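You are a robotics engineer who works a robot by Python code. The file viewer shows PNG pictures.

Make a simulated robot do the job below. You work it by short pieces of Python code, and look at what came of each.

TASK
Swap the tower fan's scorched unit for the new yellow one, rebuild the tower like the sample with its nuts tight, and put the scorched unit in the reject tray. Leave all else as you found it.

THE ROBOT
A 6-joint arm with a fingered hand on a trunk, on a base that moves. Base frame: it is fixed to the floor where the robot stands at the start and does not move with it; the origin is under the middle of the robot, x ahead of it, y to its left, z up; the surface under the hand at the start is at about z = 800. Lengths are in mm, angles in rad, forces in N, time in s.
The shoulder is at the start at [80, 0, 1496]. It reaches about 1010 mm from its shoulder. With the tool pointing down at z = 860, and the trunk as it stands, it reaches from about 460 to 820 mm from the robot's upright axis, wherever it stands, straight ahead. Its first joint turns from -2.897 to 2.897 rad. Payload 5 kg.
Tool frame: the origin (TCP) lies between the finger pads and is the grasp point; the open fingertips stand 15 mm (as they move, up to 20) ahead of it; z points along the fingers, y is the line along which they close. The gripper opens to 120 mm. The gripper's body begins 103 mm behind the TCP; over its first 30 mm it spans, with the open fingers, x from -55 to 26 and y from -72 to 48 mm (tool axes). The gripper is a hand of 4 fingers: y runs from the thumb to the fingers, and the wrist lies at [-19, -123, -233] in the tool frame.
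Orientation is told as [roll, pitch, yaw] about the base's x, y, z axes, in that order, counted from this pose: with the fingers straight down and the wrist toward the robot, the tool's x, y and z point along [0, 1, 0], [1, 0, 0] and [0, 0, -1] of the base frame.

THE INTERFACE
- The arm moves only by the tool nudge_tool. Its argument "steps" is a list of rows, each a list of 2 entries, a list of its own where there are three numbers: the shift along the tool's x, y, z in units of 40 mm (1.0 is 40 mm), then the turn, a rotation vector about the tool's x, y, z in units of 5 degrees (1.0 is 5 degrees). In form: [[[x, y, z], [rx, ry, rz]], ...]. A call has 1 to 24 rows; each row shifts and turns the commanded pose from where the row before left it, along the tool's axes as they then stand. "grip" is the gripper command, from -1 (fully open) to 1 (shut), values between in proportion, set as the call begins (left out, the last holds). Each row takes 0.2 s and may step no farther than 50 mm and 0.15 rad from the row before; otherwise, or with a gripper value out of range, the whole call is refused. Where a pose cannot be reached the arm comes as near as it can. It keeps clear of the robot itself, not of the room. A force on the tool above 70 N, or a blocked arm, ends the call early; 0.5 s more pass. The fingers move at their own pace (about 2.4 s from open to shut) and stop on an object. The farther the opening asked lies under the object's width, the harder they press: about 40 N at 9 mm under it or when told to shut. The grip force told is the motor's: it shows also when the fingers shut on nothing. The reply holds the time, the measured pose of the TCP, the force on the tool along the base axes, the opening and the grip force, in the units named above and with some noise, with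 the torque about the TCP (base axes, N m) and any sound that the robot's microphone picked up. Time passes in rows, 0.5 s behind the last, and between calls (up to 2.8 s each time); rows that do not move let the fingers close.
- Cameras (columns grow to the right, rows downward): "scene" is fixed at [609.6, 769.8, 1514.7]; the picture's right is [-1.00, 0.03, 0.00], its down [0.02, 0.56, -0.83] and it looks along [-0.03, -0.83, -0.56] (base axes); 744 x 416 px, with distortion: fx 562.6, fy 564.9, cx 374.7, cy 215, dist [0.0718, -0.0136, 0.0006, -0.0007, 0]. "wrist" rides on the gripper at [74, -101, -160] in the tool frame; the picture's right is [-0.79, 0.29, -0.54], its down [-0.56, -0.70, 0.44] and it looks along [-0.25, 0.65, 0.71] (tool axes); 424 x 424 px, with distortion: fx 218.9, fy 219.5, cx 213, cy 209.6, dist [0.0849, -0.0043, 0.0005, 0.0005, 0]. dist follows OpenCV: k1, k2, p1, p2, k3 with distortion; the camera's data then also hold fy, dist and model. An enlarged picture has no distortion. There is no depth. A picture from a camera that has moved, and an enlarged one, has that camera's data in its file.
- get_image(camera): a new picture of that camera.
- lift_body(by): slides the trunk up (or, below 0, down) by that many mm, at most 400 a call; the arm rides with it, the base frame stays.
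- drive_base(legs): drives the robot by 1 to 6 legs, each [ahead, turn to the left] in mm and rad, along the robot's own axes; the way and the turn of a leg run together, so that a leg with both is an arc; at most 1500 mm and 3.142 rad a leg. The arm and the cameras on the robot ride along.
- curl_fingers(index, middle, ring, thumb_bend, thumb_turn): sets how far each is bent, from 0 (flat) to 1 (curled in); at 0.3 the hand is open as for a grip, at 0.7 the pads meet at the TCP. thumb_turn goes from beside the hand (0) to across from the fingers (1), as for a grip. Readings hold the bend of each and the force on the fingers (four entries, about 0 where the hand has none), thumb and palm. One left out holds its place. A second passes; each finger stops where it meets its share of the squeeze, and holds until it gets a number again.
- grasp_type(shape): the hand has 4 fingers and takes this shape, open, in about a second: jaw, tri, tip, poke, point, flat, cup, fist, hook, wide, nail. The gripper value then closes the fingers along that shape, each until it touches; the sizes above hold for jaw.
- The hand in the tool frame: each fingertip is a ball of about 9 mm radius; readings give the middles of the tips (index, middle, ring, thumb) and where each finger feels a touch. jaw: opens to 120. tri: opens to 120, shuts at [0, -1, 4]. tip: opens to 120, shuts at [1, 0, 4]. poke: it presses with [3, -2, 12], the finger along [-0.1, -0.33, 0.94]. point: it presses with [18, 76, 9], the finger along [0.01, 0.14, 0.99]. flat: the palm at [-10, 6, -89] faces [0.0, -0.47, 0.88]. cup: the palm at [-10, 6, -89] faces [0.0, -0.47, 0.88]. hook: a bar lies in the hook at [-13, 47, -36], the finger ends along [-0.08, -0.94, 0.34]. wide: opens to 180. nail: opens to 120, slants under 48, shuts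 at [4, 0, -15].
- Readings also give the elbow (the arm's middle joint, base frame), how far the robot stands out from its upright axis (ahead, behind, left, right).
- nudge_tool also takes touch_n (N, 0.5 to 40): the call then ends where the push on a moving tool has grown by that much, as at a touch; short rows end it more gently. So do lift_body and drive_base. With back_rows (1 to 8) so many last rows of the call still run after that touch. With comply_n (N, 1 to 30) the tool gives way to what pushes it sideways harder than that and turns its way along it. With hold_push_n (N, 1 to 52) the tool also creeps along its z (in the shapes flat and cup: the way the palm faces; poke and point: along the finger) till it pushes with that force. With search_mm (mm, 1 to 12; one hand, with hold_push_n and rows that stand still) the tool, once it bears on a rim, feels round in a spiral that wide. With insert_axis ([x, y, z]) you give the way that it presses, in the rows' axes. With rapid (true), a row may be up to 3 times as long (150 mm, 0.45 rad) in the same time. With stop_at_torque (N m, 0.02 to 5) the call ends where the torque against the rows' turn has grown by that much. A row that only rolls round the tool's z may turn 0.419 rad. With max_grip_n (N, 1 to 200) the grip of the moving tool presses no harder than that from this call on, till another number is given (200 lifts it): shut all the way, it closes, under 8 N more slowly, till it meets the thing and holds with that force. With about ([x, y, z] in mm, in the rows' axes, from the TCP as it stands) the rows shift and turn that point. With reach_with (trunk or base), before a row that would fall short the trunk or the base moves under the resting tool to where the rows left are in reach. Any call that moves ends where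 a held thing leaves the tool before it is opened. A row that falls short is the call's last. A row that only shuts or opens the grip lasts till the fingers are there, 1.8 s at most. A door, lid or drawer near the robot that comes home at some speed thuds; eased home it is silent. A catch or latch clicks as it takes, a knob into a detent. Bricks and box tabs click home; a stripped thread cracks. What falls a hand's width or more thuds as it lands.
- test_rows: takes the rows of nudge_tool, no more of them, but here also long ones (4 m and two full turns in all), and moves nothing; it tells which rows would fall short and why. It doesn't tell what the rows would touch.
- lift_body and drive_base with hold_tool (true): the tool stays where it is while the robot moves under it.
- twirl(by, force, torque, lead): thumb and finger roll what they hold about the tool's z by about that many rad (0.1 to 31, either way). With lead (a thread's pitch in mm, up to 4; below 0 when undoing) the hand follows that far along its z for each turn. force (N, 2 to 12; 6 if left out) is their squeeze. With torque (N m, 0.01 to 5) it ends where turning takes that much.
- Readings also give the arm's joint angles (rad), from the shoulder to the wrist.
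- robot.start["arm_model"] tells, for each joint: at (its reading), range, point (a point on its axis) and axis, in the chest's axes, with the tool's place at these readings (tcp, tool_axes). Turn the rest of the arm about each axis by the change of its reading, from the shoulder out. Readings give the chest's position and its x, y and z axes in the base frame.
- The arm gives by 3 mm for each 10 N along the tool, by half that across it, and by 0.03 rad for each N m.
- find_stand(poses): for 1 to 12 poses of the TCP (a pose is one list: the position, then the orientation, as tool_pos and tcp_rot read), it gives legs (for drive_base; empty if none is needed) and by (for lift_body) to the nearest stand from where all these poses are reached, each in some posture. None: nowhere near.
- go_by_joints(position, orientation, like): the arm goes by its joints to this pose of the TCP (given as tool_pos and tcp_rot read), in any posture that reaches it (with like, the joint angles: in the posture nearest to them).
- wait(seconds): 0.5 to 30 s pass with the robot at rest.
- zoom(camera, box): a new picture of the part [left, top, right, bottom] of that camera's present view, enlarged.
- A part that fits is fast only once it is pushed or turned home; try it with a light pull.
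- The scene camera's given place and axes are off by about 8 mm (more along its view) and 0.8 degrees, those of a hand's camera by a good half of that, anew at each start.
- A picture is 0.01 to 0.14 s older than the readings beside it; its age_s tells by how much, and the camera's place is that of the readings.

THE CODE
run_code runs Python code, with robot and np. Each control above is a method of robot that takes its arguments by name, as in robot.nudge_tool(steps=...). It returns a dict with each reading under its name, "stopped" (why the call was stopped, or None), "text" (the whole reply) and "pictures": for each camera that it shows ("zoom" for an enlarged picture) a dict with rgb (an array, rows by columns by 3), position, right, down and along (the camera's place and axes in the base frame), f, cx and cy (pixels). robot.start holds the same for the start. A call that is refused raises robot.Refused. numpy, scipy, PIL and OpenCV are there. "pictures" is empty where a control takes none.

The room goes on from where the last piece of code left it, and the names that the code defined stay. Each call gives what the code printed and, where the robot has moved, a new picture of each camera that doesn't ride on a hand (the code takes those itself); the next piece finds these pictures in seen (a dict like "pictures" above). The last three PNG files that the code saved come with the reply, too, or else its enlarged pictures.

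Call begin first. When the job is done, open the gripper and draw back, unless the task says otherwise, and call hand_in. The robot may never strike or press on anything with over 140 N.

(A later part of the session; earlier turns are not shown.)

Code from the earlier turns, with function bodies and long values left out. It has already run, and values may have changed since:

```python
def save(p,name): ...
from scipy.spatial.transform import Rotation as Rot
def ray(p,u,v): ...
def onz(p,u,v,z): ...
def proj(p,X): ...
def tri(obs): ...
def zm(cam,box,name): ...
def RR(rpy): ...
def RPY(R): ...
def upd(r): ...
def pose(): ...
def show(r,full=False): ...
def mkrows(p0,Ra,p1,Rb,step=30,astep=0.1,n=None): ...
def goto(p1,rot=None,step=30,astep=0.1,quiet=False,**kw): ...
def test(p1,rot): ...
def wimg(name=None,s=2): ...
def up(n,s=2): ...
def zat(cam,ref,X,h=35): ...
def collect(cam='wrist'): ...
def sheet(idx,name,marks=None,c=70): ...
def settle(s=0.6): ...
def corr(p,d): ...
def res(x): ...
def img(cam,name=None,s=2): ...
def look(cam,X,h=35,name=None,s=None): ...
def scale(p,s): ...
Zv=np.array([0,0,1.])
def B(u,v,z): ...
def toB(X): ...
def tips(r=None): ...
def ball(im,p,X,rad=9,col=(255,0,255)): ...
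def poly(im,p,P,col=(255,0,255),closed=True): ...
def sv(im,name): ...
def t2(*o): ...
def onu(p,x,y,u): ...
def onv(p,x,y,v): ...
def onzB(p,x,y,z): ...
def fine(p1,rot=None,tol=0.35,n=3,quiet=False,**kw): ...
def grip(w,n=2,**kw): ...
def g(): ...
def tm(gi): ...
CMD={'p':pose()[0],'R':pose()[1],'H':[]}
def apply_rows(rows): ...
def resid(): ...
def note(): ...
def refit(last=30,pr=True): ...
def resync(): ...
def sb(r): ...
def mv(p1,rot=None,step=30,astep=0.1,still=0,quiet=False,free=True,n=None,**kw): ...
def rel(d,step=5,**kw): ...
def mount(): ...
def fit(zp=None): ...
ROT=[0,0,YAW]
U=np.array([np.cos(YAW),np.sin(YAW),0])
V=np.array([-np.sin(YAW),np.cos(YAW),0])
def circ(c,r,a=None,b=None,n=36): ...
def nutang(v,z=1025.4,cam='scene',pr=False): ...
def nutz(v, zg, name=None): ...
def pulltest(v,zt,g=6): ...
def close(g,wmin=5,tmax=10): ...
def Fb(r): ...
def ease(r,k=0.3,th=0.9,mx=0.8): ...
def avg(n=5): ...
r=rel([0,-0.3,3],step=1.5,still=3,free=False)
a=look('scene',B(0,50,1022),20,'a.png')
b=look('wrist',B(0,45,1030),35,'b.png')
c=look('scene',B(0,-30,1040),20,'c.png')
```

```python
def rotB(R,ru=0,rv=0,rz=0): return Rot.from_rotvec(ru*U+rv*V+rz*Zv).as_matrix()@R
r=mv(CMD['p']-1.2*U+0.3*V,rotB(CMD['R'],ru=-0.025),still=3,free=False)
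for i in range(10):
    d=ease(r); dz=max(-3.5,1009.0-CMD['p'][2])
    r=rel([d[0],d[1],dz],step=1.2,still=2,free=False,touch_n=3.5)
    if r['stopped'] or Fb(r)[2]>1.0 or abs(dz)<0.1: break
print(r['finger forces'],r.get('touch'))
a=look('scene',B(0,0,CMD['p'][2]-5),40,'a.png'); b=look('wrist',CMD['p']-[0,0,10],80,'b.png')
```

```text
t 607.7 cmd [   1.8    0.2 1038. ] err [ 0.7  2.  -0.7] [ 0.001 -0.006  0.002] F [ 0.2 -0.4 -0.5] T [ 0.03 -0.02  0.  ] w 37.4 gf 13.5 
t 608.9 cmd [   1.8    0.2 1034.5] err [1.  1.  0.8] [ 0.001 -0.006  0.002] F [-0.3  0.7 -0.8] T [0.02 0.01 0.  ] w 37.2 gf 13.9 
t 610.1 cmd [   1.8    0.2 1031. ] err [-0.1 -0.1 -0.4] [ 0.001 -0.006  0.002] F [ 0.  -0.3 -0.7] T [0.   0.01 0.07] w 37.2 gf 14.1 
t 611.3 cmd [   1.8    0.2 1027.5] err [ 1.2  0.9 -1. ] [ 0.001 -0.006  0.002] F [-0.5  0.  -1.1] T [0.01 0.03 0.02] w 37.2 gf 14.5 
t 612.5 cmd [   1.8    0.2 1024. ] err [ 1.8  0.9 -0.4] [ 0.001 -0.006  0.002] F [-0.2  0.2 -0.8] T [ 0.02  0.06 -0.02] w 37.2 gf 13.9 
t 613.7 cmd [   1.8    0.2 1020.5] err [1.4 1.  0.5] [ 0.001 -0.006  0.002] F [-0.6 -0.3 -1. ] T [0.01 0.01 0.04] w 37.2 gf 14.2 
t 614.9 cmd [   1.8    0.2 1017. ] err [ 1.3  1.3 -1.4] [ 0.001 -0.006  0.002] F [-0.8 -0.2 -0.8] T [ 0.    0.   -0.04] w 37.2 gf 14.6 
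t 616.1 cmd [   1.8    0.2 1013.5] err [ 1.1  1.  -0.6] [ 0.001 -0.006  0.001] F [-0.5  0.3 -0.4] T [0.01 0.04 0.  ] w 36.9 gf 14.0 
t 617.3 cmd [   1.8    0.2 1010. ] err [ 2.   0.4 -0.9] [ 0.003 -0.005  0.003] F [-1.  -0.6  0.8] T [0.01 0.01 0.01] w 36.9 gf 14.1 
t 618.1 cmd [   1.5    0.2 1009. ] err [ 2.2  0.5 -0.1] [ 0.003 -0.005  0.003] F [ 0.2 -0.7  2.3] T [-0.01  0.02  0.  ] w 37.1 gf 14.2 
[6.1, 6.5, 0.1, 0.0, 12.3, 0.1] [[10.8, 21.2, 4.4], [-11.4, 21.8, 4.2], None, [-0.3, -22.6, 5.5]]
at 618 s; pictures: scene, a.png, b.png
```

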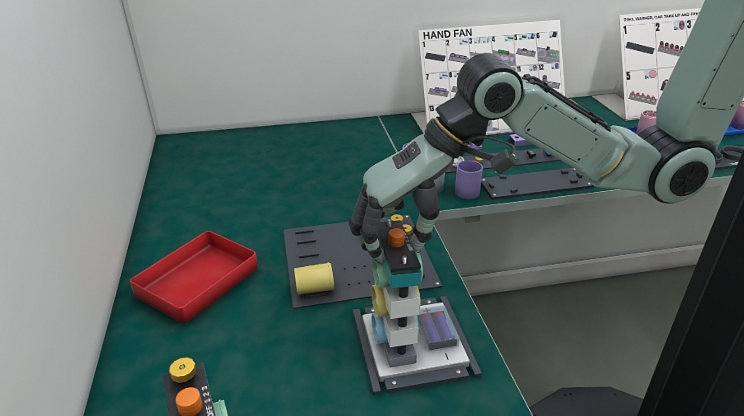

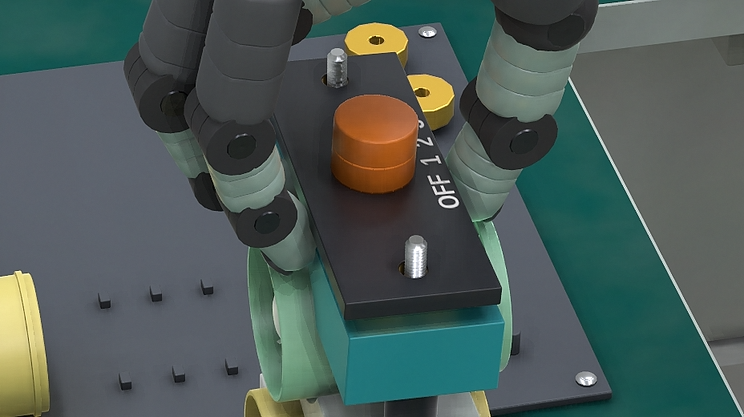

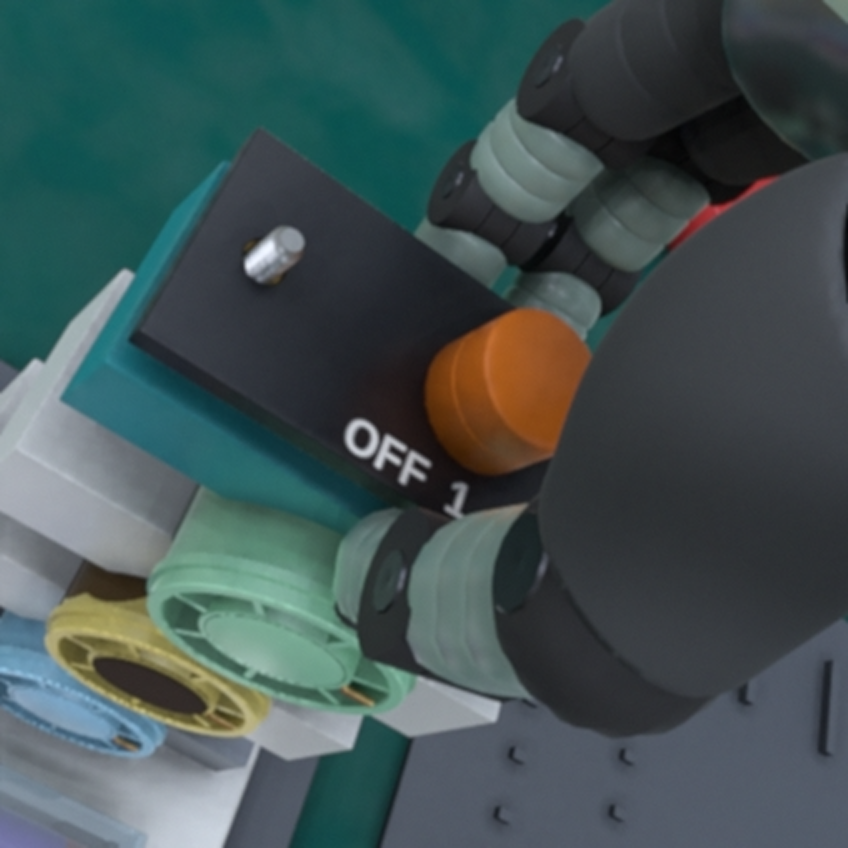

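```python
rel([0,0,0.7],free=False)
grip(62,n=4)
mv(B(1.5,0,1060),ROT,step=8,still=1)
upd(robot.grasp_type(shape='tip')); grip(38,n=4)
for P in[(3,2,1068),(-2,-2,1062),(1,0,1055)]: mv(B(*P),ROT,step=40,still=1)
refit(5)
a=look('scene',B(0,0,1020),35,'a.png'); b=look('wrist',B(0,10,1020),55,'b.png')
```

```text
t 618.4 cmd [   1.5    0.2 1009.7] err [ 2.1  0.4 -0.8] [ 0.003 -0.005  0.003] F [-0.7  0.   2.6] T [ 0.02  0.03 -0.01] w 37.1 gf 14.0 
t 620.4 cmd [   1.5    0.2 1009.7] err [ 1.1 -0.3 -0.7] [-0.    -0.004  0.002] F [-0.  0.  1.] T [0.01 0.03 0.01] w 61.6 gf 0.1 
t 622.2 cmd [   1.5    0.  1060. ] err [ 1.9 -0.6  0.4] [-0.007 -0.003  0.003] F [ 0.6 -0.3 -0.3] T [0.   0.01 0.04] w 61.6 gf 0.1 
t 625.5 cmd [   1.5    0.  1060. ] err [ 2.  -0.6  0.2] [-0.007 -0.003  0.003] F [-0. -0.  0.] T [ 0.01  0.01 -0.01] w 37.5 gf 0.1 
t 626.1 cmd [   3.    2. 1068.] err [2.3 0.  0.2] [-0.007 -0.003  0.003] F [0.3 0.2 0.9] T [ 0.02  0.01 -0.01] w 37.5 gf 0.0 
t 626.8 cmd [  -2.   -2. 1062.] err [ 1.  -0.9 -0.2] [ 0.003 -0.004  0.004] F [ 0.7 -0.8  0.6] T [-0.01  0.    0.02] w 37.5 gf 0.1 
t 627.3 cmd [   1.   -0. 1055.] err [-0.6  0.2 -1.1] [ 0.    -0.002  0.003] F [-0.1  0.5  0. ] T [ 0.02  0.04 -0.02] w 37.5 gf 0.0 
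refit 5 [ 0.835   0.095   0.04   -0.002  -0.0022  0.0033] rms [1.2919 0.609  0.6706 0.0037 0.0009 0.0004]
at 627 s; pictures: scene, a.png, b.png
```

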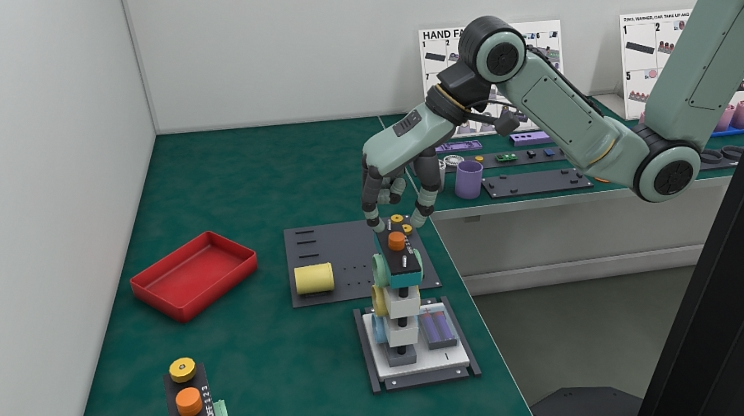

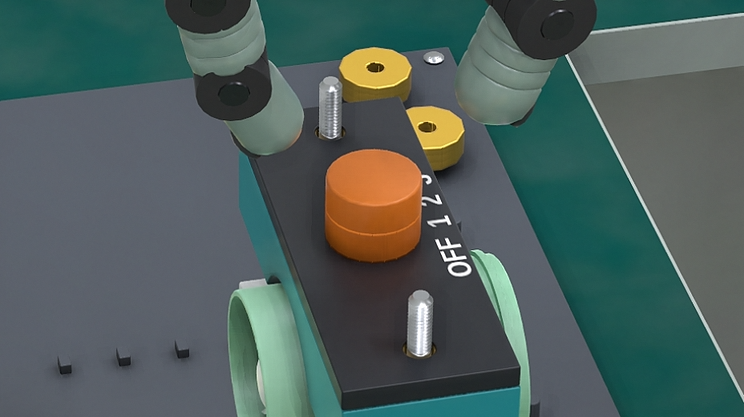

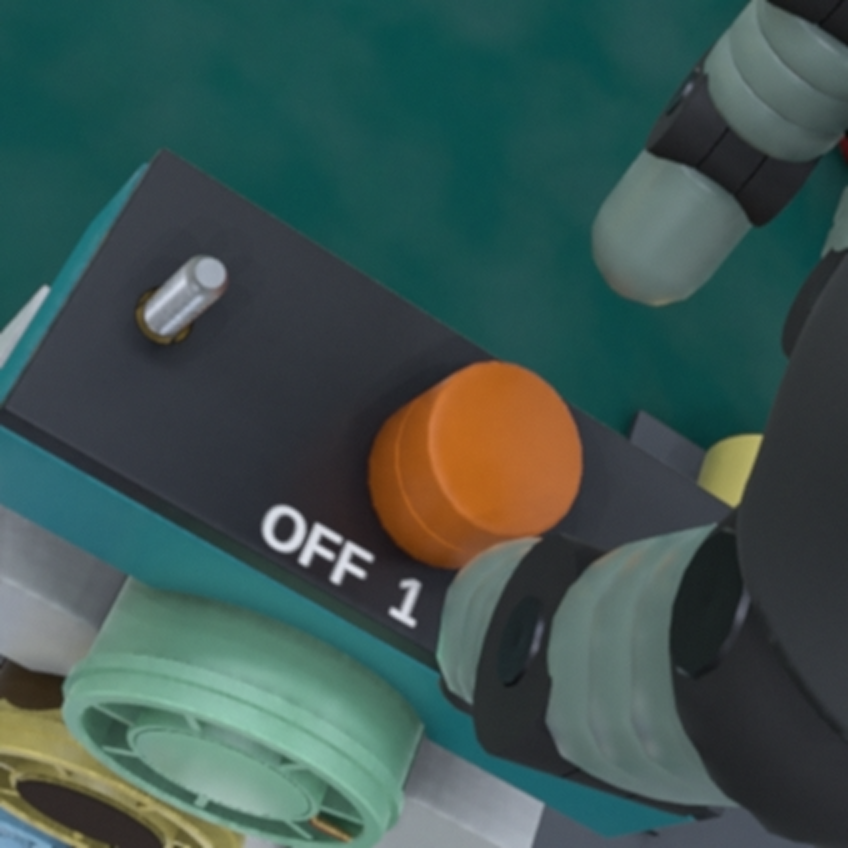

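```python
print('knob top',t2((a,374,177),(b,507,449)),'rodL',t2((a,421,296),(b,210,272)))
mv(B(1.3,-0.3,1029.5),ROT,step=4,still=1,touch_n=3)
r=close(8)
a=look('scene',B(0,0,1020),35,'a.png')
for i in range(8):
    d=ease(r)
    r=rel([d[0],d[1],3.5],step=1.8,still=2,free=False)
    if r['stopped'] or Fb(r)[2]<-3: break
print(r['finger forces'],r.get('touch'))
b=look('scene',B(0,0,1035),35,'b.png'); c=look('wrist',CMD['p']-[0,0,15],70,'c.png')
```

```text
knob top (array([  -0.5,    0.7, 1029.7]), [array([1.4, 1.4]), array([ 3.3, -1.3])]) rodL (array([  -0.7,   47.2, 1028. ]), [array([1.3, 1. ]), array([ 3. , -1.2])])
t 629.2 cmd [   1.3   -0.3 1029.5] err [-0.1  0.6  0.2] [ 0.002 -0.002  0.004] F [0.3 1.  0.4] T [0.02 0.07 0.  ] w 37.5 gf 0.0 
t 631.6 cmd [   1.3   -0.3 1029.5] err [-0.1  0.6  0.1] [ 0.002 -0.002  0.004] F [ 0.5 -0.3  0. ] T [0.   0.01 0.02] w 19.3 gf 8.3 
 ff [7.4, 0.0, 0.0, 0.1, 6.7, 0.0] tips [[1.5, 19.0, 5.2], [-10.8, -3.1, -68.5], [-33.0, -6.2, -76.3], [0.3, -18.6, 3.1]] touch [[1.8, 11.9, 4.8], None, None, [1.0, -12.0, 2.8]]
t 632.5 cmd [   1.3   -0.3 1033. ] err [ 0.2  0.7 -0.4] [ 0.002 -0.002  0.004] F [ 0.  -0.  -0.5] T [-0.01  0.    0.  ] w 19.3 gf 8.0 
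t 633.4 cmd [   1.3   -0.3 1036.5] err [-1.1  0.4 -0.8] [ 0.003 -0.004  0.004] F [ 0.5 -0.  -0.5] T [ 0.   -0.03  0.02] w 19.3 gf 8.1 
t 634.3 cmd [   1.3   -0.3 1040. ] err [-0.6  1.1  0. ] [ 0.002 -0.002  0.004] F [ 0.4 -0.2 -0.6] T [-0.03 -0.01 -0.03] w 19.3 gf 7.9 
t 635.2 cmd [   1.3   -0.3 1043.5] err [-0.   1.8  0. ] [ 0.002 -0.002  0.004] F [-0.  -0.2 -0.4] T [ 0.   -0.03  0.02] w 19.3 gf 7.6 
t 636.1 cmd [   1.3   -0.3 1047. ] err [-0.4 -0.4 -1.5] [ 0.002 -0.002  0.004] F [ 0.2 -0.2 -0.3] T [-0.02  0.01  0.02] w 19.3 gf 8.1 
t 637.0 cmd [   1.3   -0.3 1050.5] err [ 2.   0.3 -1.1] [ 0.003 -0.004  0.004] F [-0.1 -0.3 -0.5] T [ 0.04 -0.01  0.02] w 19.3 gf 8.8 
t 637.9 cmd [   1.3   -0.3 1054. ] err [-0.4  0.9 -1.8] [ 0.    -0.002  0.003] F [ 0.1  0.  -0.4] T [0.02 0.02 0.02] w 19.3 gf 7.8 
t 638.8 cmd [   1.3   -0.3 1057.5] err [-0.6  1.2 -0.5] [ 0.002 -0.002  0.004] F [ 0.1 -0.1 -0. ] T [0.   0.02 0.03] w 19.3 gf 8.2 
[6.9, 0.1, 0.0, 0.0, 6.9, 0.1] [[2.5, 12.6, 4.8], None, None, [0.6, -12.1, 2.7]]
at 639 s; pictures: scene, a.png, b.png, c.png
```

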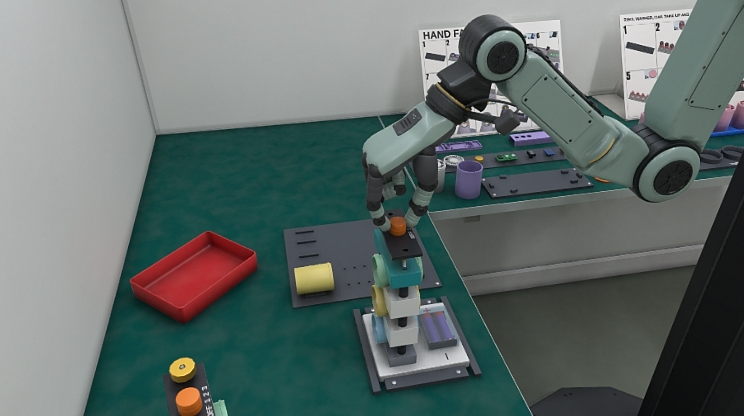

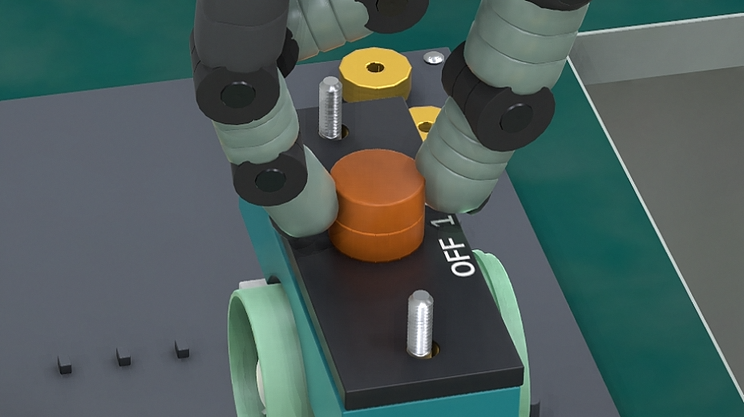

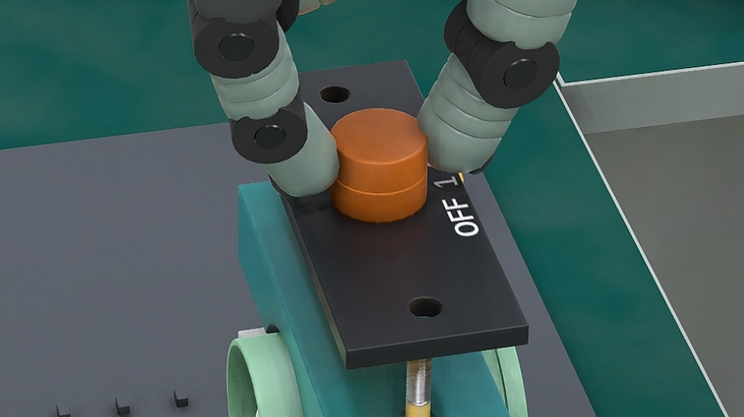

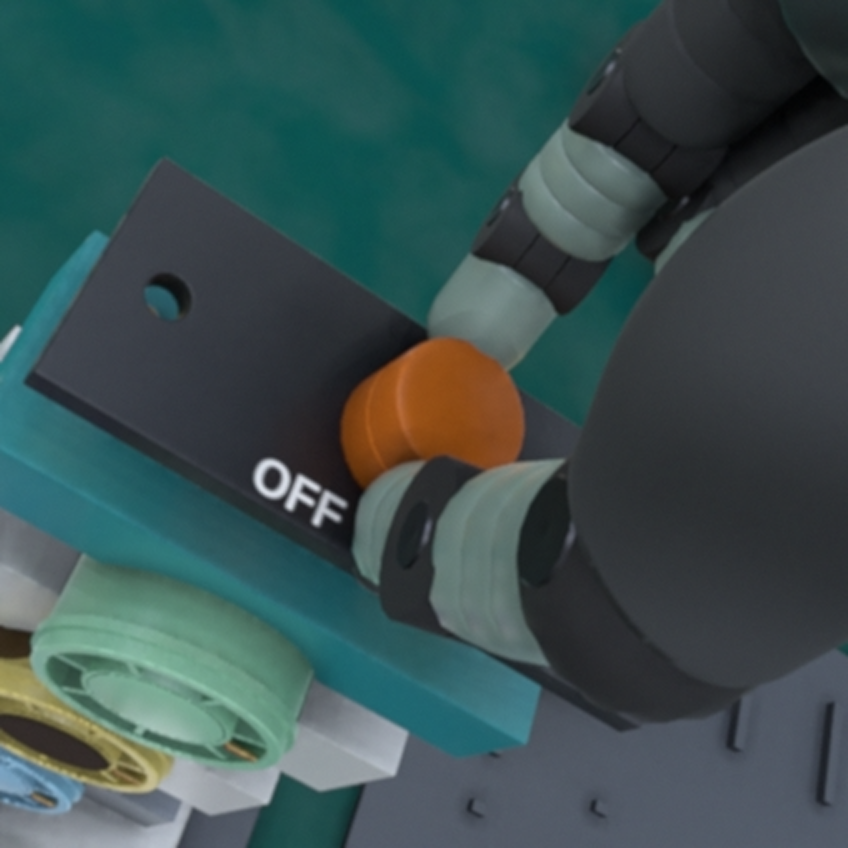

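```python
def path(L,**kw):
    for P,s in L:
        r=mv(B(*P),step=s,still=1,**kw)
        if r['stopped']: break
    return r
r=path([((1,0,1078),6),((20,-200,1078),15),((48,-315,920),15),((48,-315,850),10),((48,-315,835),5)])
if not r['stopped']:
    r=rel([0,0,-12],step=0.7,touch_n=2.0,free=False); r=settle(); sb(r)
    a=look('scene',CMD['p']-[0,0,15],35,'a.png')
    grip(38,n=3)
    rel([0,0,35],step=6,still=1)
b=look('scene',B(48,-315,815),35,'b.png');c=look('wrist',B(48,-300,815),70,'c.png')
```

```text
t 639.9 cmd [   1.    0. 1078.] err [-0.4 -1.1 -2.4] [ 0.003 -0.004  0.004] F [0.7 0.5 0.3] T [-0.02  0.02  0.03] w 19.3 gf 8.3 
t 643.3 cmd [  20. -200. 1078.] err [ 0.   0.4 -0.6] [ 0.002 -0.001 -0.003] F [-0.1  0.   0.9] T [0.   0.   0.01] w 19.3 gf 8.3 
t 646.6 cmd [  48. -315.  920.] err [-0.2  0.3 -0.3] [ 0.002 -0.001 -0.003] F [-0.5  0.2  0.2] T [-0.06  0.01 -0.01] w 19.3 gf 7.5 
t 648.4 cmd [  48. -315.  850.] err [-0.7  0.1 -1.5] [ 0.002 -0.001 -0.003] F [ 0.1 -0.  -0.1] T [ 0.03 -0.01  0.02] w 19.3 gf 8.4 
t 649.3 cmd [  48. -315.  835.] err [ 0.4 -0.  -2.7] [ 0.002  0.001 -0.004] F [-0.8  0.1 -0.7] T [ 0.    0.01 -0.01] w 19.3 gf 8.1 
t 651.8 cmd [  48.  -315.   828.9] err [ 0.2 -0.2  0. ] [ 0.001 -0.001 -0.003] F [-0.6 -0.6  0.1] T [0.   0.02 0.  ] w 18.8 gf 7.8 STOP stopped in row 10: the force on the tool changed by as much as was asked; the commanded pose now lies on the row's line, as far along as the tool got
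t 652.4 cmd [  48.  -315.   828.9] err [ 0.2 -0.2  0. ] [ 0.001 -0.001 -0.003] F [ 0.2 -0.1  0.4] T [ 0.01 -0.01  0.02] w 18.8 gf 8.1 
t 654.2 cmd [  48.  -315.   828.9] err [ 0.3 -0.2 -0.2] [ 0.001 -0.001 -0.003] F [-0.1 -0.1  0.3] T [ 0.03  0.01 -0.01] w 38.8 gf 0.1 
t 655.8 cmd [  48.  -315.   863.9] err [-0.2  0.6 -0.8] [ 0.001 -0.001 -0.003] F [-0.1  0.8  0.3] T [-0.01 -0.03  0.01] w 38.8 gf 0.1
at 656 s; pictures: scene, a.png, b.png, c.png
```

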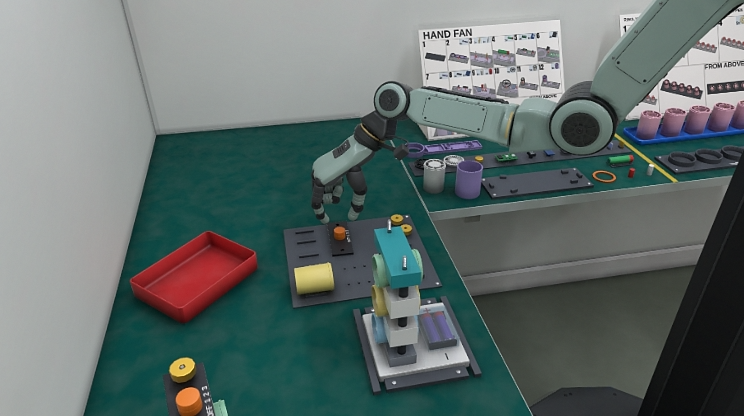

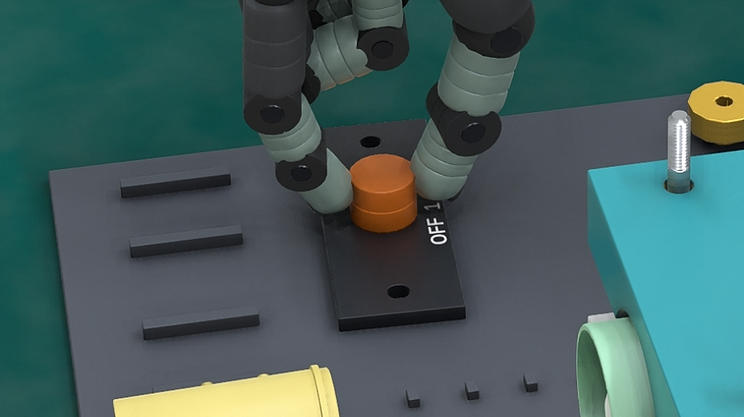

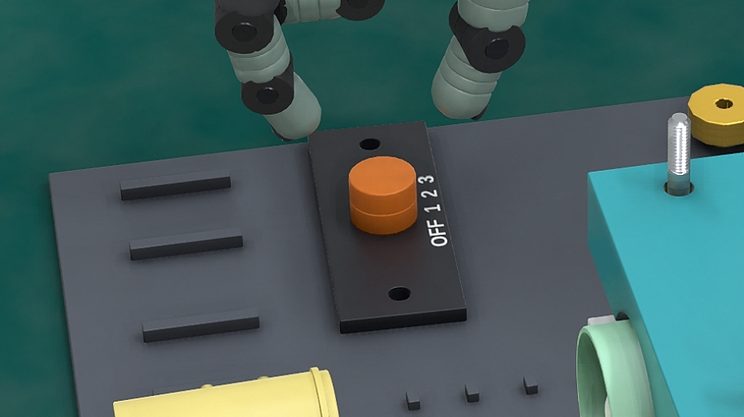

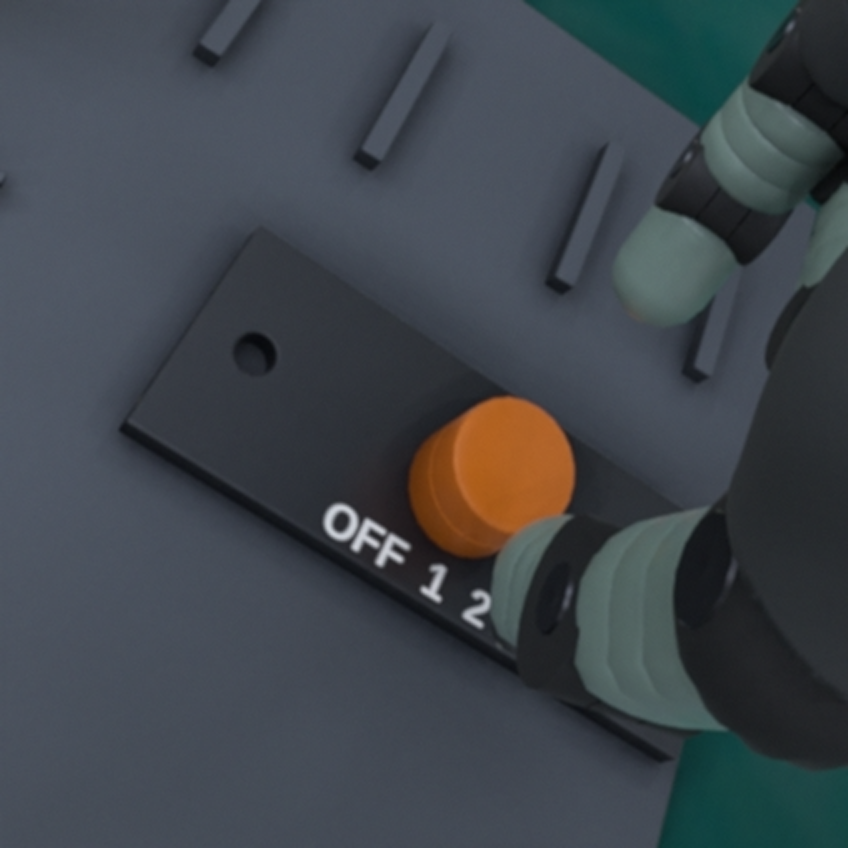

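```python
print('plate holes',t2((b,399,294),(c,255,354)),onzB(b,369,145,810.5),'knob',t2((b,383,176),(c,515,465)))
mv(B(30,-280,1000),step=40,quiet=True)
upd(robot.grasp_type(shape='tri')); grip(62,n=4)
mv(B(0,-150,1085),ROT,step=40,still=1)
for P in[(0,33,1085),(3,35,1070),(-2,31,1060),(1,33,1050)]: mv(B(*P),ROT,step=40,still=1)
refit(6)
a=look('scene',B(0,0,995),35,'a.png'); b=look('wrist',B(0,20,995),70,'b.png')
mv(B(1.5,33,1015),ROT,step=6,still=1,touch_n=3)
r=mv(B(1.5,33,1002),ROT,step=1.5,still=2,touch_n=2.5); print(r['finger forces'],r.get('touch'))
c=look('scene',B(0,20,995),35,'c.png')
```

```text
plate holes (array([  45.9, -267.5,  811.9]), [array([-0.6, -0.4]), array([-1.3,  0.8])]) [  42.  -360.9  810.5] knob (array([  43.8, -313.4,  830.1]), [array([-0.9, -0.7]), array([-2. ,  1.2])])
t 660.1 cmd [  30. -280. 1000.] err [-0.1 -0.2 -1. ] [ 0.002 -0.002 -0.005] F [-0.1 -0.  -0. ] T [ 0.02  0.01 -0.02] w 61.8 gf 0.1 
t 661.7 cmd [   0. -150. 1085.] err [-0.1  1.   1.5] [ 0.002 -0.002 -0.005] F [-0.4  0.4  0.4] T [ 0.01 -0.    0.  ] w 62.4 gf 0.2 
t 663.3 cmd [  -0.   33. 1085.] err [-0.8 -0.7  2.5] [ 0.002 -0.002 -0.005] F [ 0.3 -1.   0.2] T [-0.01  0.03  0.03] w 62.4 gf 0.0 
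t 664.0 cmd [   3.   35. 1070.] err [0.8 1.4 0.1] [ 0.002 -0.002 -0.005] F [-0.3 -0.4  0. ] T [ 0.    0.01 -0.02] w 62.4 gf 0.2 
t 664.6 cmd [  -2.   31. 1060.] err [0.1 0.4 1.5] [ 0.004 -0.003 -0.004] F [-0.1  0.3  0.1] T [-0.01  0.   -0.03] w 62.4 gf 0.0 
t 665.2 cmd [   1.   33. 1050.] err [0.2 1.3 0.5] [ 0.002 -0.004 -0.004] F [ 1.1 -0.4 -1.1] T [ 0.01  0.02 -0.02] w 62.4 gf 0.1 
refit 6 [-0.1017  0.5423  0.85    0.003  -0.0024 -0.0043] rms [0.5025 0.7787 1.0136 0.0007 0.0009 0.0005]
t 667.0 cmd [   1.5   33.  1015. ] err [ 0.1  0.3 -1.6] [0.003 0.001 0.004] F [ 0.3  0.  -0.6] T [0.03 0.01 0.  ] w 62.4 gf 0.1 
t 669.4 cmd [   1.5   33.  1002. ] err [-0.1  1.  -1. ] [ 0.003 -0.     0.005] F [ 0.5  0.1 -0.4] T [-0.04 -0.01  0.  ] w 62.4 gf 0.2 
[0.0, 0.1, 0.0, 0.1, 0.0, 0.0] None
at 669 s; pictures: scene, a.png, b.png, c.png
```

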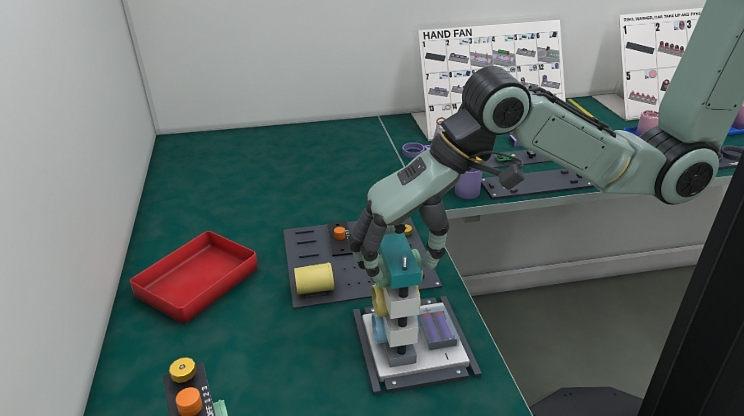

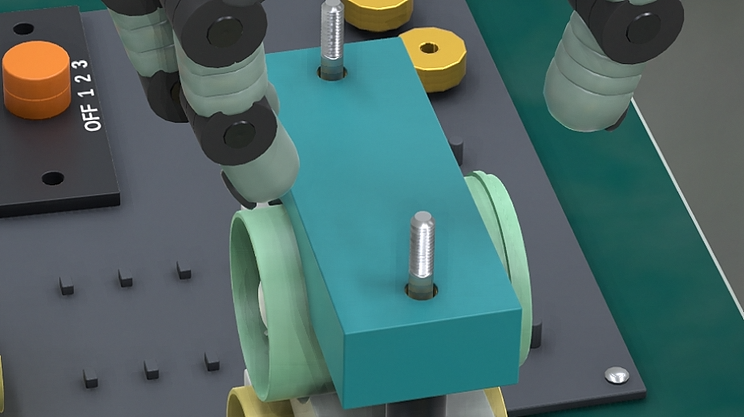

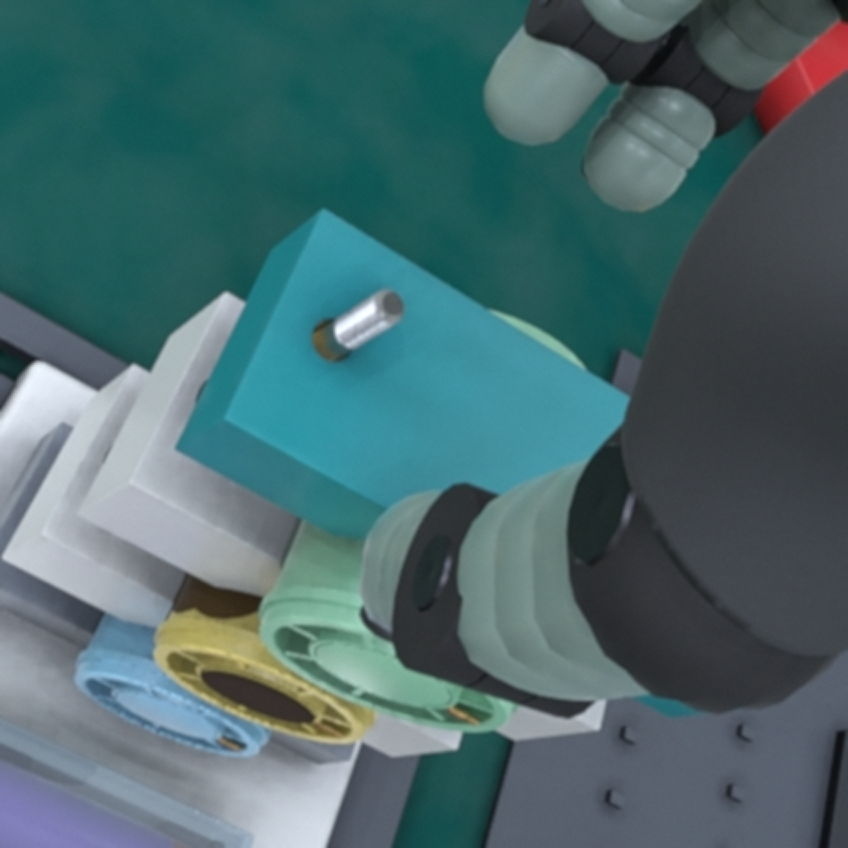

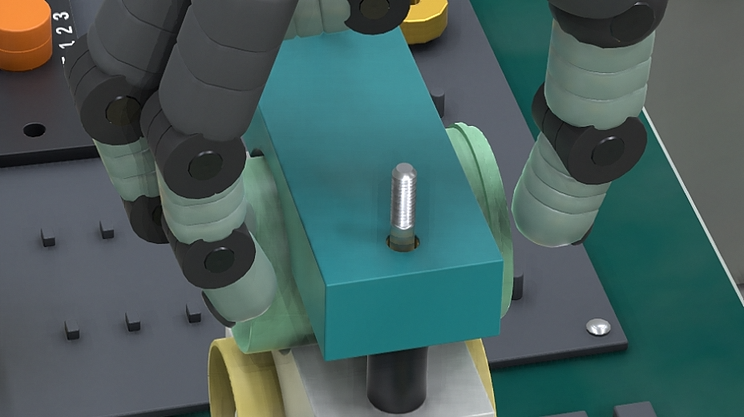

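```python
r=close(14)
a=look('scene',B(0,10,995),35,'a.png')
for i in range(12):
    d=ease(r)
    r=rel([d[0],d[1],2.5 if i<2 else 5],step=1.7,still=2,free=False,touch_n=4)
    if r['stopped'] or Fb(r)[2]<-2.5: break
print(r['finger forces'],r.get('touch'))
b=look('scene',B(0,10,CMD['p'][2]-15),35,'b.png'); c=look('wrist',CMD['p']-[0,0,15],80,'c.png')
```

```text
t 672.0 cmd [   1.5   33.  1002. ] err [ 0.3  1.1 -0.7] [ 0.003 -0.     0.005] F [1.7 0.2 1.1] T [-0.01 -0.05 -0.03] w 33.2 gf 14.5 
 ff [6.9, 5.7, 0.0, 0.1, 11.0, 0.1] tips [[11.4, 25.4, 4.7], [-11.6, 24.5, 3.4], [-32.7, -6.1, -76.8], [0.0, -25.5, 2.8]] touch [[11.1, 22.3, 4.9], [-10.8, 22.5, 3.8], None, [0.4, -21.7, 3.6]]
t 673.0 cmd [   2.    33.  1004.5] err [-0.5  0.8 -1.6] [ 0.003 -0.     0.005] F [ 0.9 -0.  -0.6] T [ 0.03 -0.02 -0.03] w 33.4 gf 14.5 
t 674.0 cmd [   2.   33. 1007.] err [ 1.2  0.6 -1.8] [ 0.003 -0.     0.005] F [-0.5  0.1 -0.4] T [ 0.02 -0.02  0.01] w 33.2 gf 13.9 
t 675.2 cmd [   2.   33. 1012.] err [ 0.7  0.3 -1.8] [ 0.003 -0.     0.005] F [ 0.1  0.1 -0.2] T [0.04 0.02 0.01] w 33.2 gf 13.8 
t 676.4 cmd [   2.   33. 1017.] err [ 0.1 -0.  -2.3] [ 0.003 -0.     0.005] F [ 0.2 -0.2 -0.6] T [-0.01 -0.01  0.02] w 33.2 gf 13.5 
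t 677.6 cmd [   2.   33. 1022.] err [-0.  -0.1 -0.6] [ 0.003 -0.     0.005] F [-0.4 -0.4 -0.4] T [ 0.02 -0.    0.03] w 33.2 gf 13.7 
t 678.9 cmd [   2.   33. 1027.] err [ 0.4 -0.1 -0.6] [ 0.003 -0.     0.005] F [-0.2  0.2 -0.5] T [0.03 0.   0.01] w 33.2 gf 14.3 
t 680.1 cmd [   2.   33. 1032.] err [-0.3  1.   0. ] [ 0.003 -0.     0.005] F [ 0.3 -0.1 -0.5] T [ 0.03 -0.01 -0.02] w 33.2 gf 14.4 
t 681.3 cmd [   2.   33. 1037.] err [-0.6  0.2 -0.2] [ 0.003 -0.     0.005] F [ 0.2 -0.4 -0.5] T [0.02 0.01 0.  ] w 33.2 gf 14.1 
t 682.5 cmd [   2.   33. 1042.] err [1.  1.9 0.3] [ 0.003 -0.     0.005] F [ 0.5 -0.  -0.1] T [ 0.01 -0.01  0.02] w 33.2 gf 14.1 
t 683.7 cmd [   2.   33. 1047.] err [-0.6  0.4 -0.8] [ 0.003 -0.     0.005] F [-0.4 -0.4 -0.5] T [ 0.07 -0.    0.  ] w 33.9 gf 13.9 
t 684.9 cmd [   2.   33. 1052.] err [0.6 0.  0.8] [ 0.003 -0.     0.005] F [-0.2  0.2 -0.3] T [ 0.05 -0.02 -0.02] w 33.7 gf 14.4 
t 686.1 cmd [   2.   33. 1057.] err [ 0.2  1.1 -0.5] [ 0.003 -0.     0.005] F [ 0.3  0.2 -0.4] T [ 0.01 -0.    0.  ] w 32.8 gf 14.1 
[6.8, 5.1, 0.0, 0.0, 11.7, 0.0] [[12.0, 21.5, 5.4], [-12.0, 21.6, 4.2], None, [-0.1, -22.4, 3.1]]
at 686 s; pictures: scene, a.png, b.png, c.png
```

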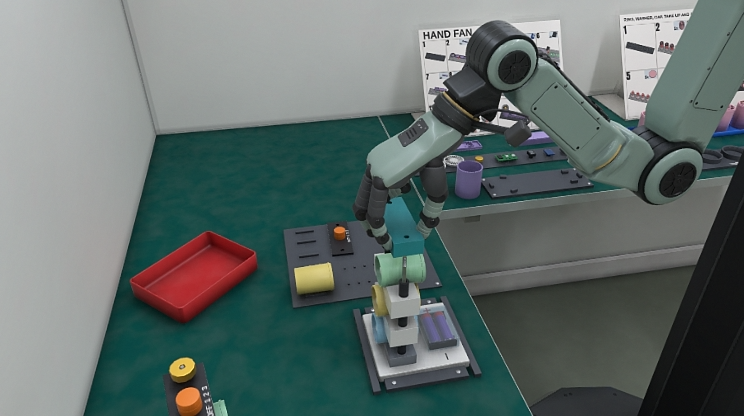

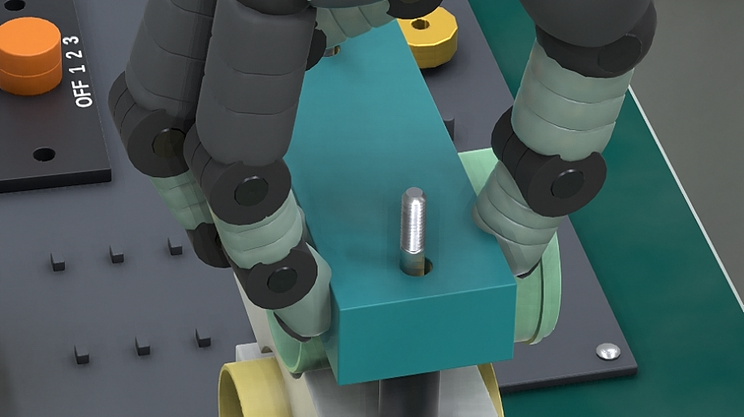

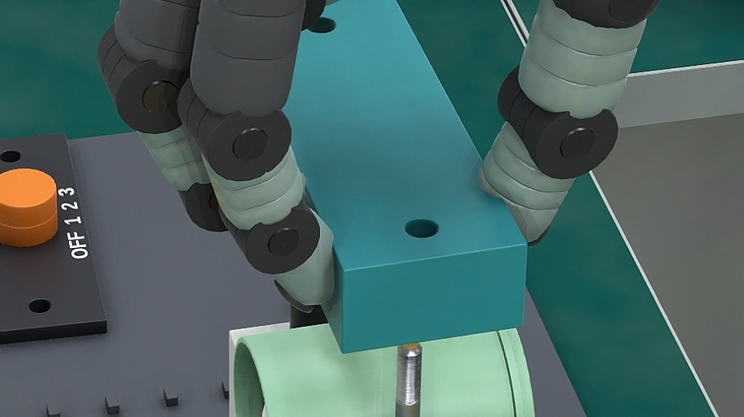

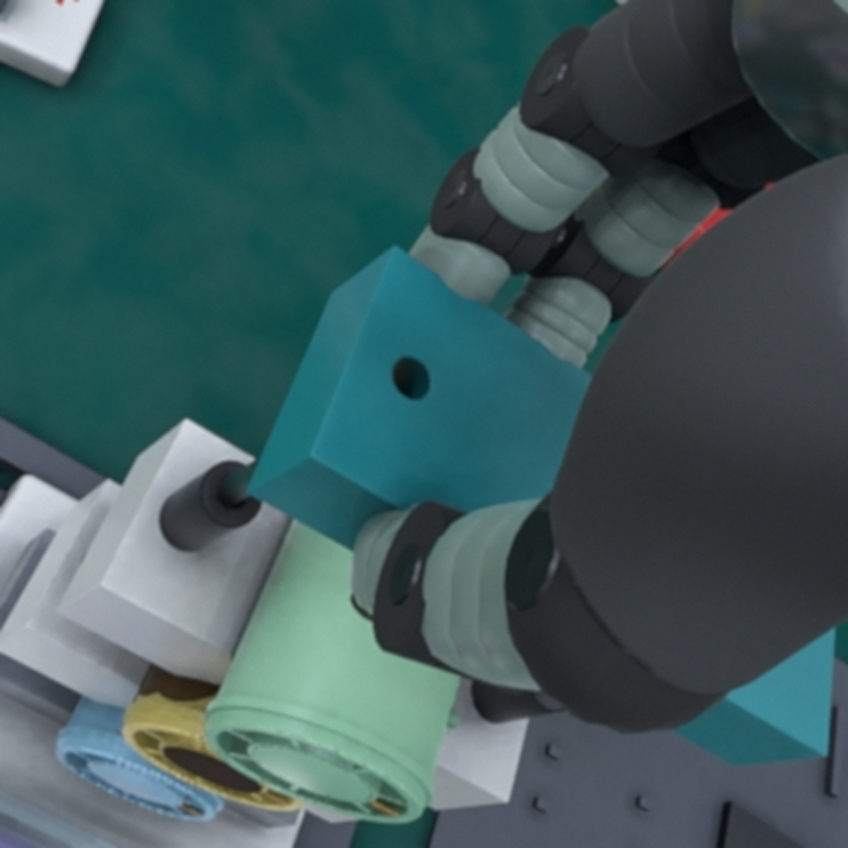

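```python
print('teal hole',t2((b,422,228),(c,411,378)),'far',onv(b,320,25,-46),'FL',t2((b,526,244),(c,315,455)))
r=path([((2,33,1078),6),((-10,-150,1078),15),((-22,-283,920),15),((-22,-283,850),10),((-22,-283,832),5)])
if not r['stopped']:
    r=rel([0,0,-12],step=0.7,touch_n=2.5,free=False); r=settle(); sb(r)
    a=look('scene',CMD['p']-[0,0,5],35,'a.png')
    grip(62,n=3)
    rel([0,0,40],step=6,still=1)
b=look('scene',B(-22,-315,825),35,'b.png');c=look('wrist',B(-22,-300,815),80,'c.png')
```

```text
teal hole (array([  -2.3,   47.2, 1062.2]), [array([-0.1, -0.1]), array([-0.2,  0.1])]) far [   0.3  -46.  1060.1] FL (array([ -24. ,   57.7, 1062.1]), [array([-1. , -0.9]), array([-1.9,  0.8])])
t 687.3 cmd [   2.   33. 1078.] err [ 1.1  1.2 -1.2] [ 0.003 -0.     0.005] F [-0.1  0.2  0.1] T [0.   0.01 0.02] w 32.3 gf 13.8 
t 690.3 cmd [ -10. -150. 1078.] err [ 1.4 -0.   0.8] [-0.003  0.001  0.005] F [ 0.7 -0.9 -1.5] T [-0.01 -0.02  0.02] w 32.5 gf 14.6 
t 693.8 cmd [ -22. -283.  920.] err [ 0.1 -0.9 -0.5] [-0.003  0.001  0.004] F [ 0.2 -0.2 -1.3] T [ 0.03 -0.01 -0.01] w 32.4 gf 13.7 
t 695.6 cmd [ -22. -283.  850.] err [ 0.6 -0.2  0.7] [-0.003  0.001  0.004] F [-0.6 -0.1 -0.3] T [ 0.02 -0.02 -0.02] w 32.4 gf 14.1 
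t 696.8 cmd [ -22. -283.  832.] err [-0.3 -0.   0.4] [-0.003  0.001  0.004] F [0.1 0.5 0.6] T [-0.   -0.02 -0.02] w 32.4 gf 13.7 
t 700.1 cmd [ -22.  -283.   824.3] err [-0.1 -0.1  0. ] [-0.005  0.001  0.004] F [ 0.3 -0.8 -0.1] T [-0.01 -0.01  0.01] w 32.5 gf 14.0 STOP stopped in row 14: the force on the tool changed by as much as was asked; the commanded pose now lies on the row's line, as far along as the tool got
t 700.7 cmd [ -22.  -283.   824.3] err [-0.1 -0.1  0. ] [-0.005  0.001  0.004] F [-0.2  0.   0.4] T [-0.    0.03 -0.03] w 32.5 gf 13.8 
t 702.7 cmd [ -22.  -283.   824.3] err [-0.1 -0.1 -0.1] [-0.005  0.001  0.004] F [0.1 0.  0.2] T [-0.02  0.   -0.02] w 61.9 gf 0.0 
t 704.6 cmd [ -22.  -283.   864.3] err [ 1.5  0.5 -1.3] [-0.005  0.001  0.004] F [-0.2  0.7 -0.1] T [-0.02  0.01 -0.02] w 61.9 gf 0.1
at 705 s; pictures: scene, a.png, b.png, c.png
```

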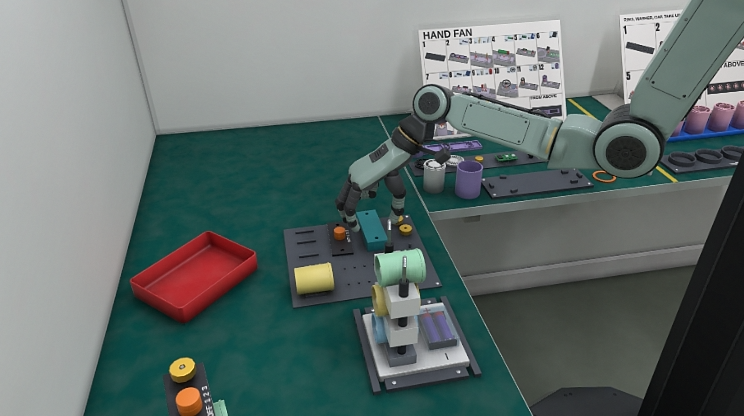

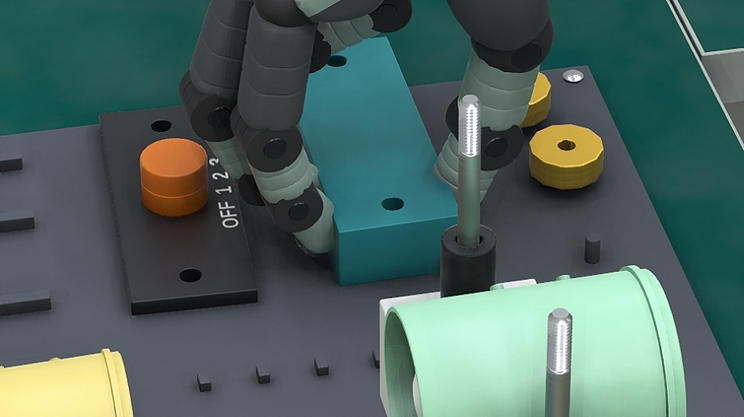

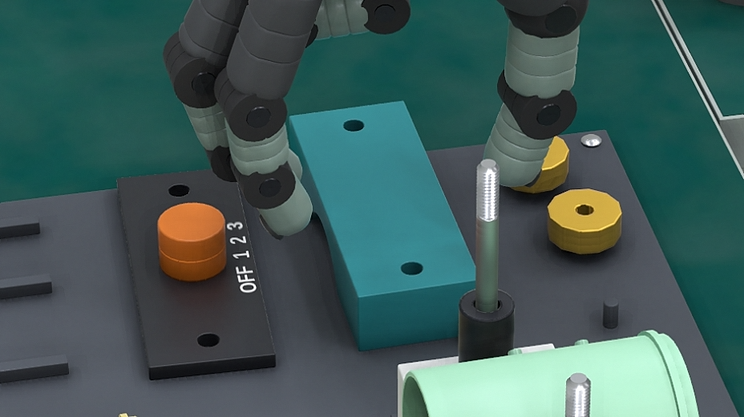

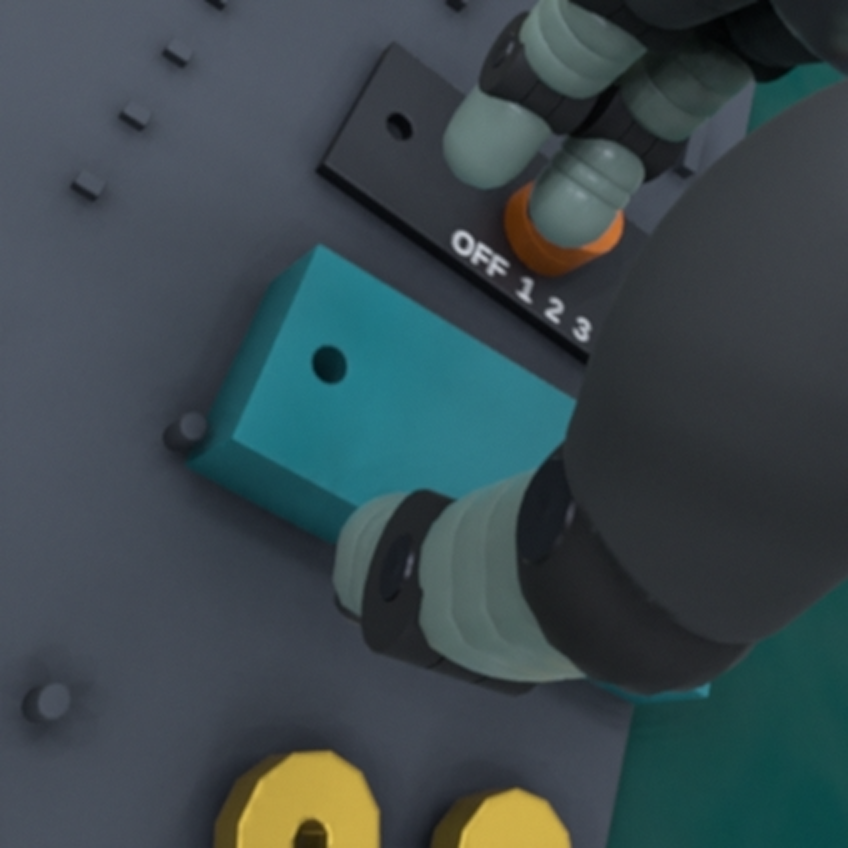

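```python
print('teal holes',t2((b,412,268),(c,329,364)),onzB(b,353,125,828.8))
mv(B(-20,-280,1000),step=40,quiet=True)
mv(B(0,-150,1085),ROT,step=40,still=1)
mv(B(20,-40,1070),ROT,step=40,still=2)
a=look('scene',B(0,0,930),55,'a.png'); b=look('wrist',B(-10,0,950),75,'b.png'); c=look('scene',B(0,0,968),25,'c.png')
```

```text
teal holes (array([ -27.2, -269.5,  830.3]), [array([0., 0.]), array([ 0., -0.])]) [ -24.7 -363.9  828.8]
t 707.3 cmd [   0. -150. 1085.] err [ 1.5  1.1 -0.8] [-0.005  0.001  0.004] F [-0.4 -0.2  0.4] T [ 0.01 -0.02  0.  ] w 61.9 gf 0.0 
t 708.5 cmd [  20.  -40. 1070.] err [ 0.7 -0.7 -0.3] [-0.005  0.001  0.004] F [ 0.4  0.3 -0.3] T [ 0.04 -0.02  0.  ] w 61.9 gf 0.0
at 708 s; pictures: scene, a.png, b.png, c.png
```

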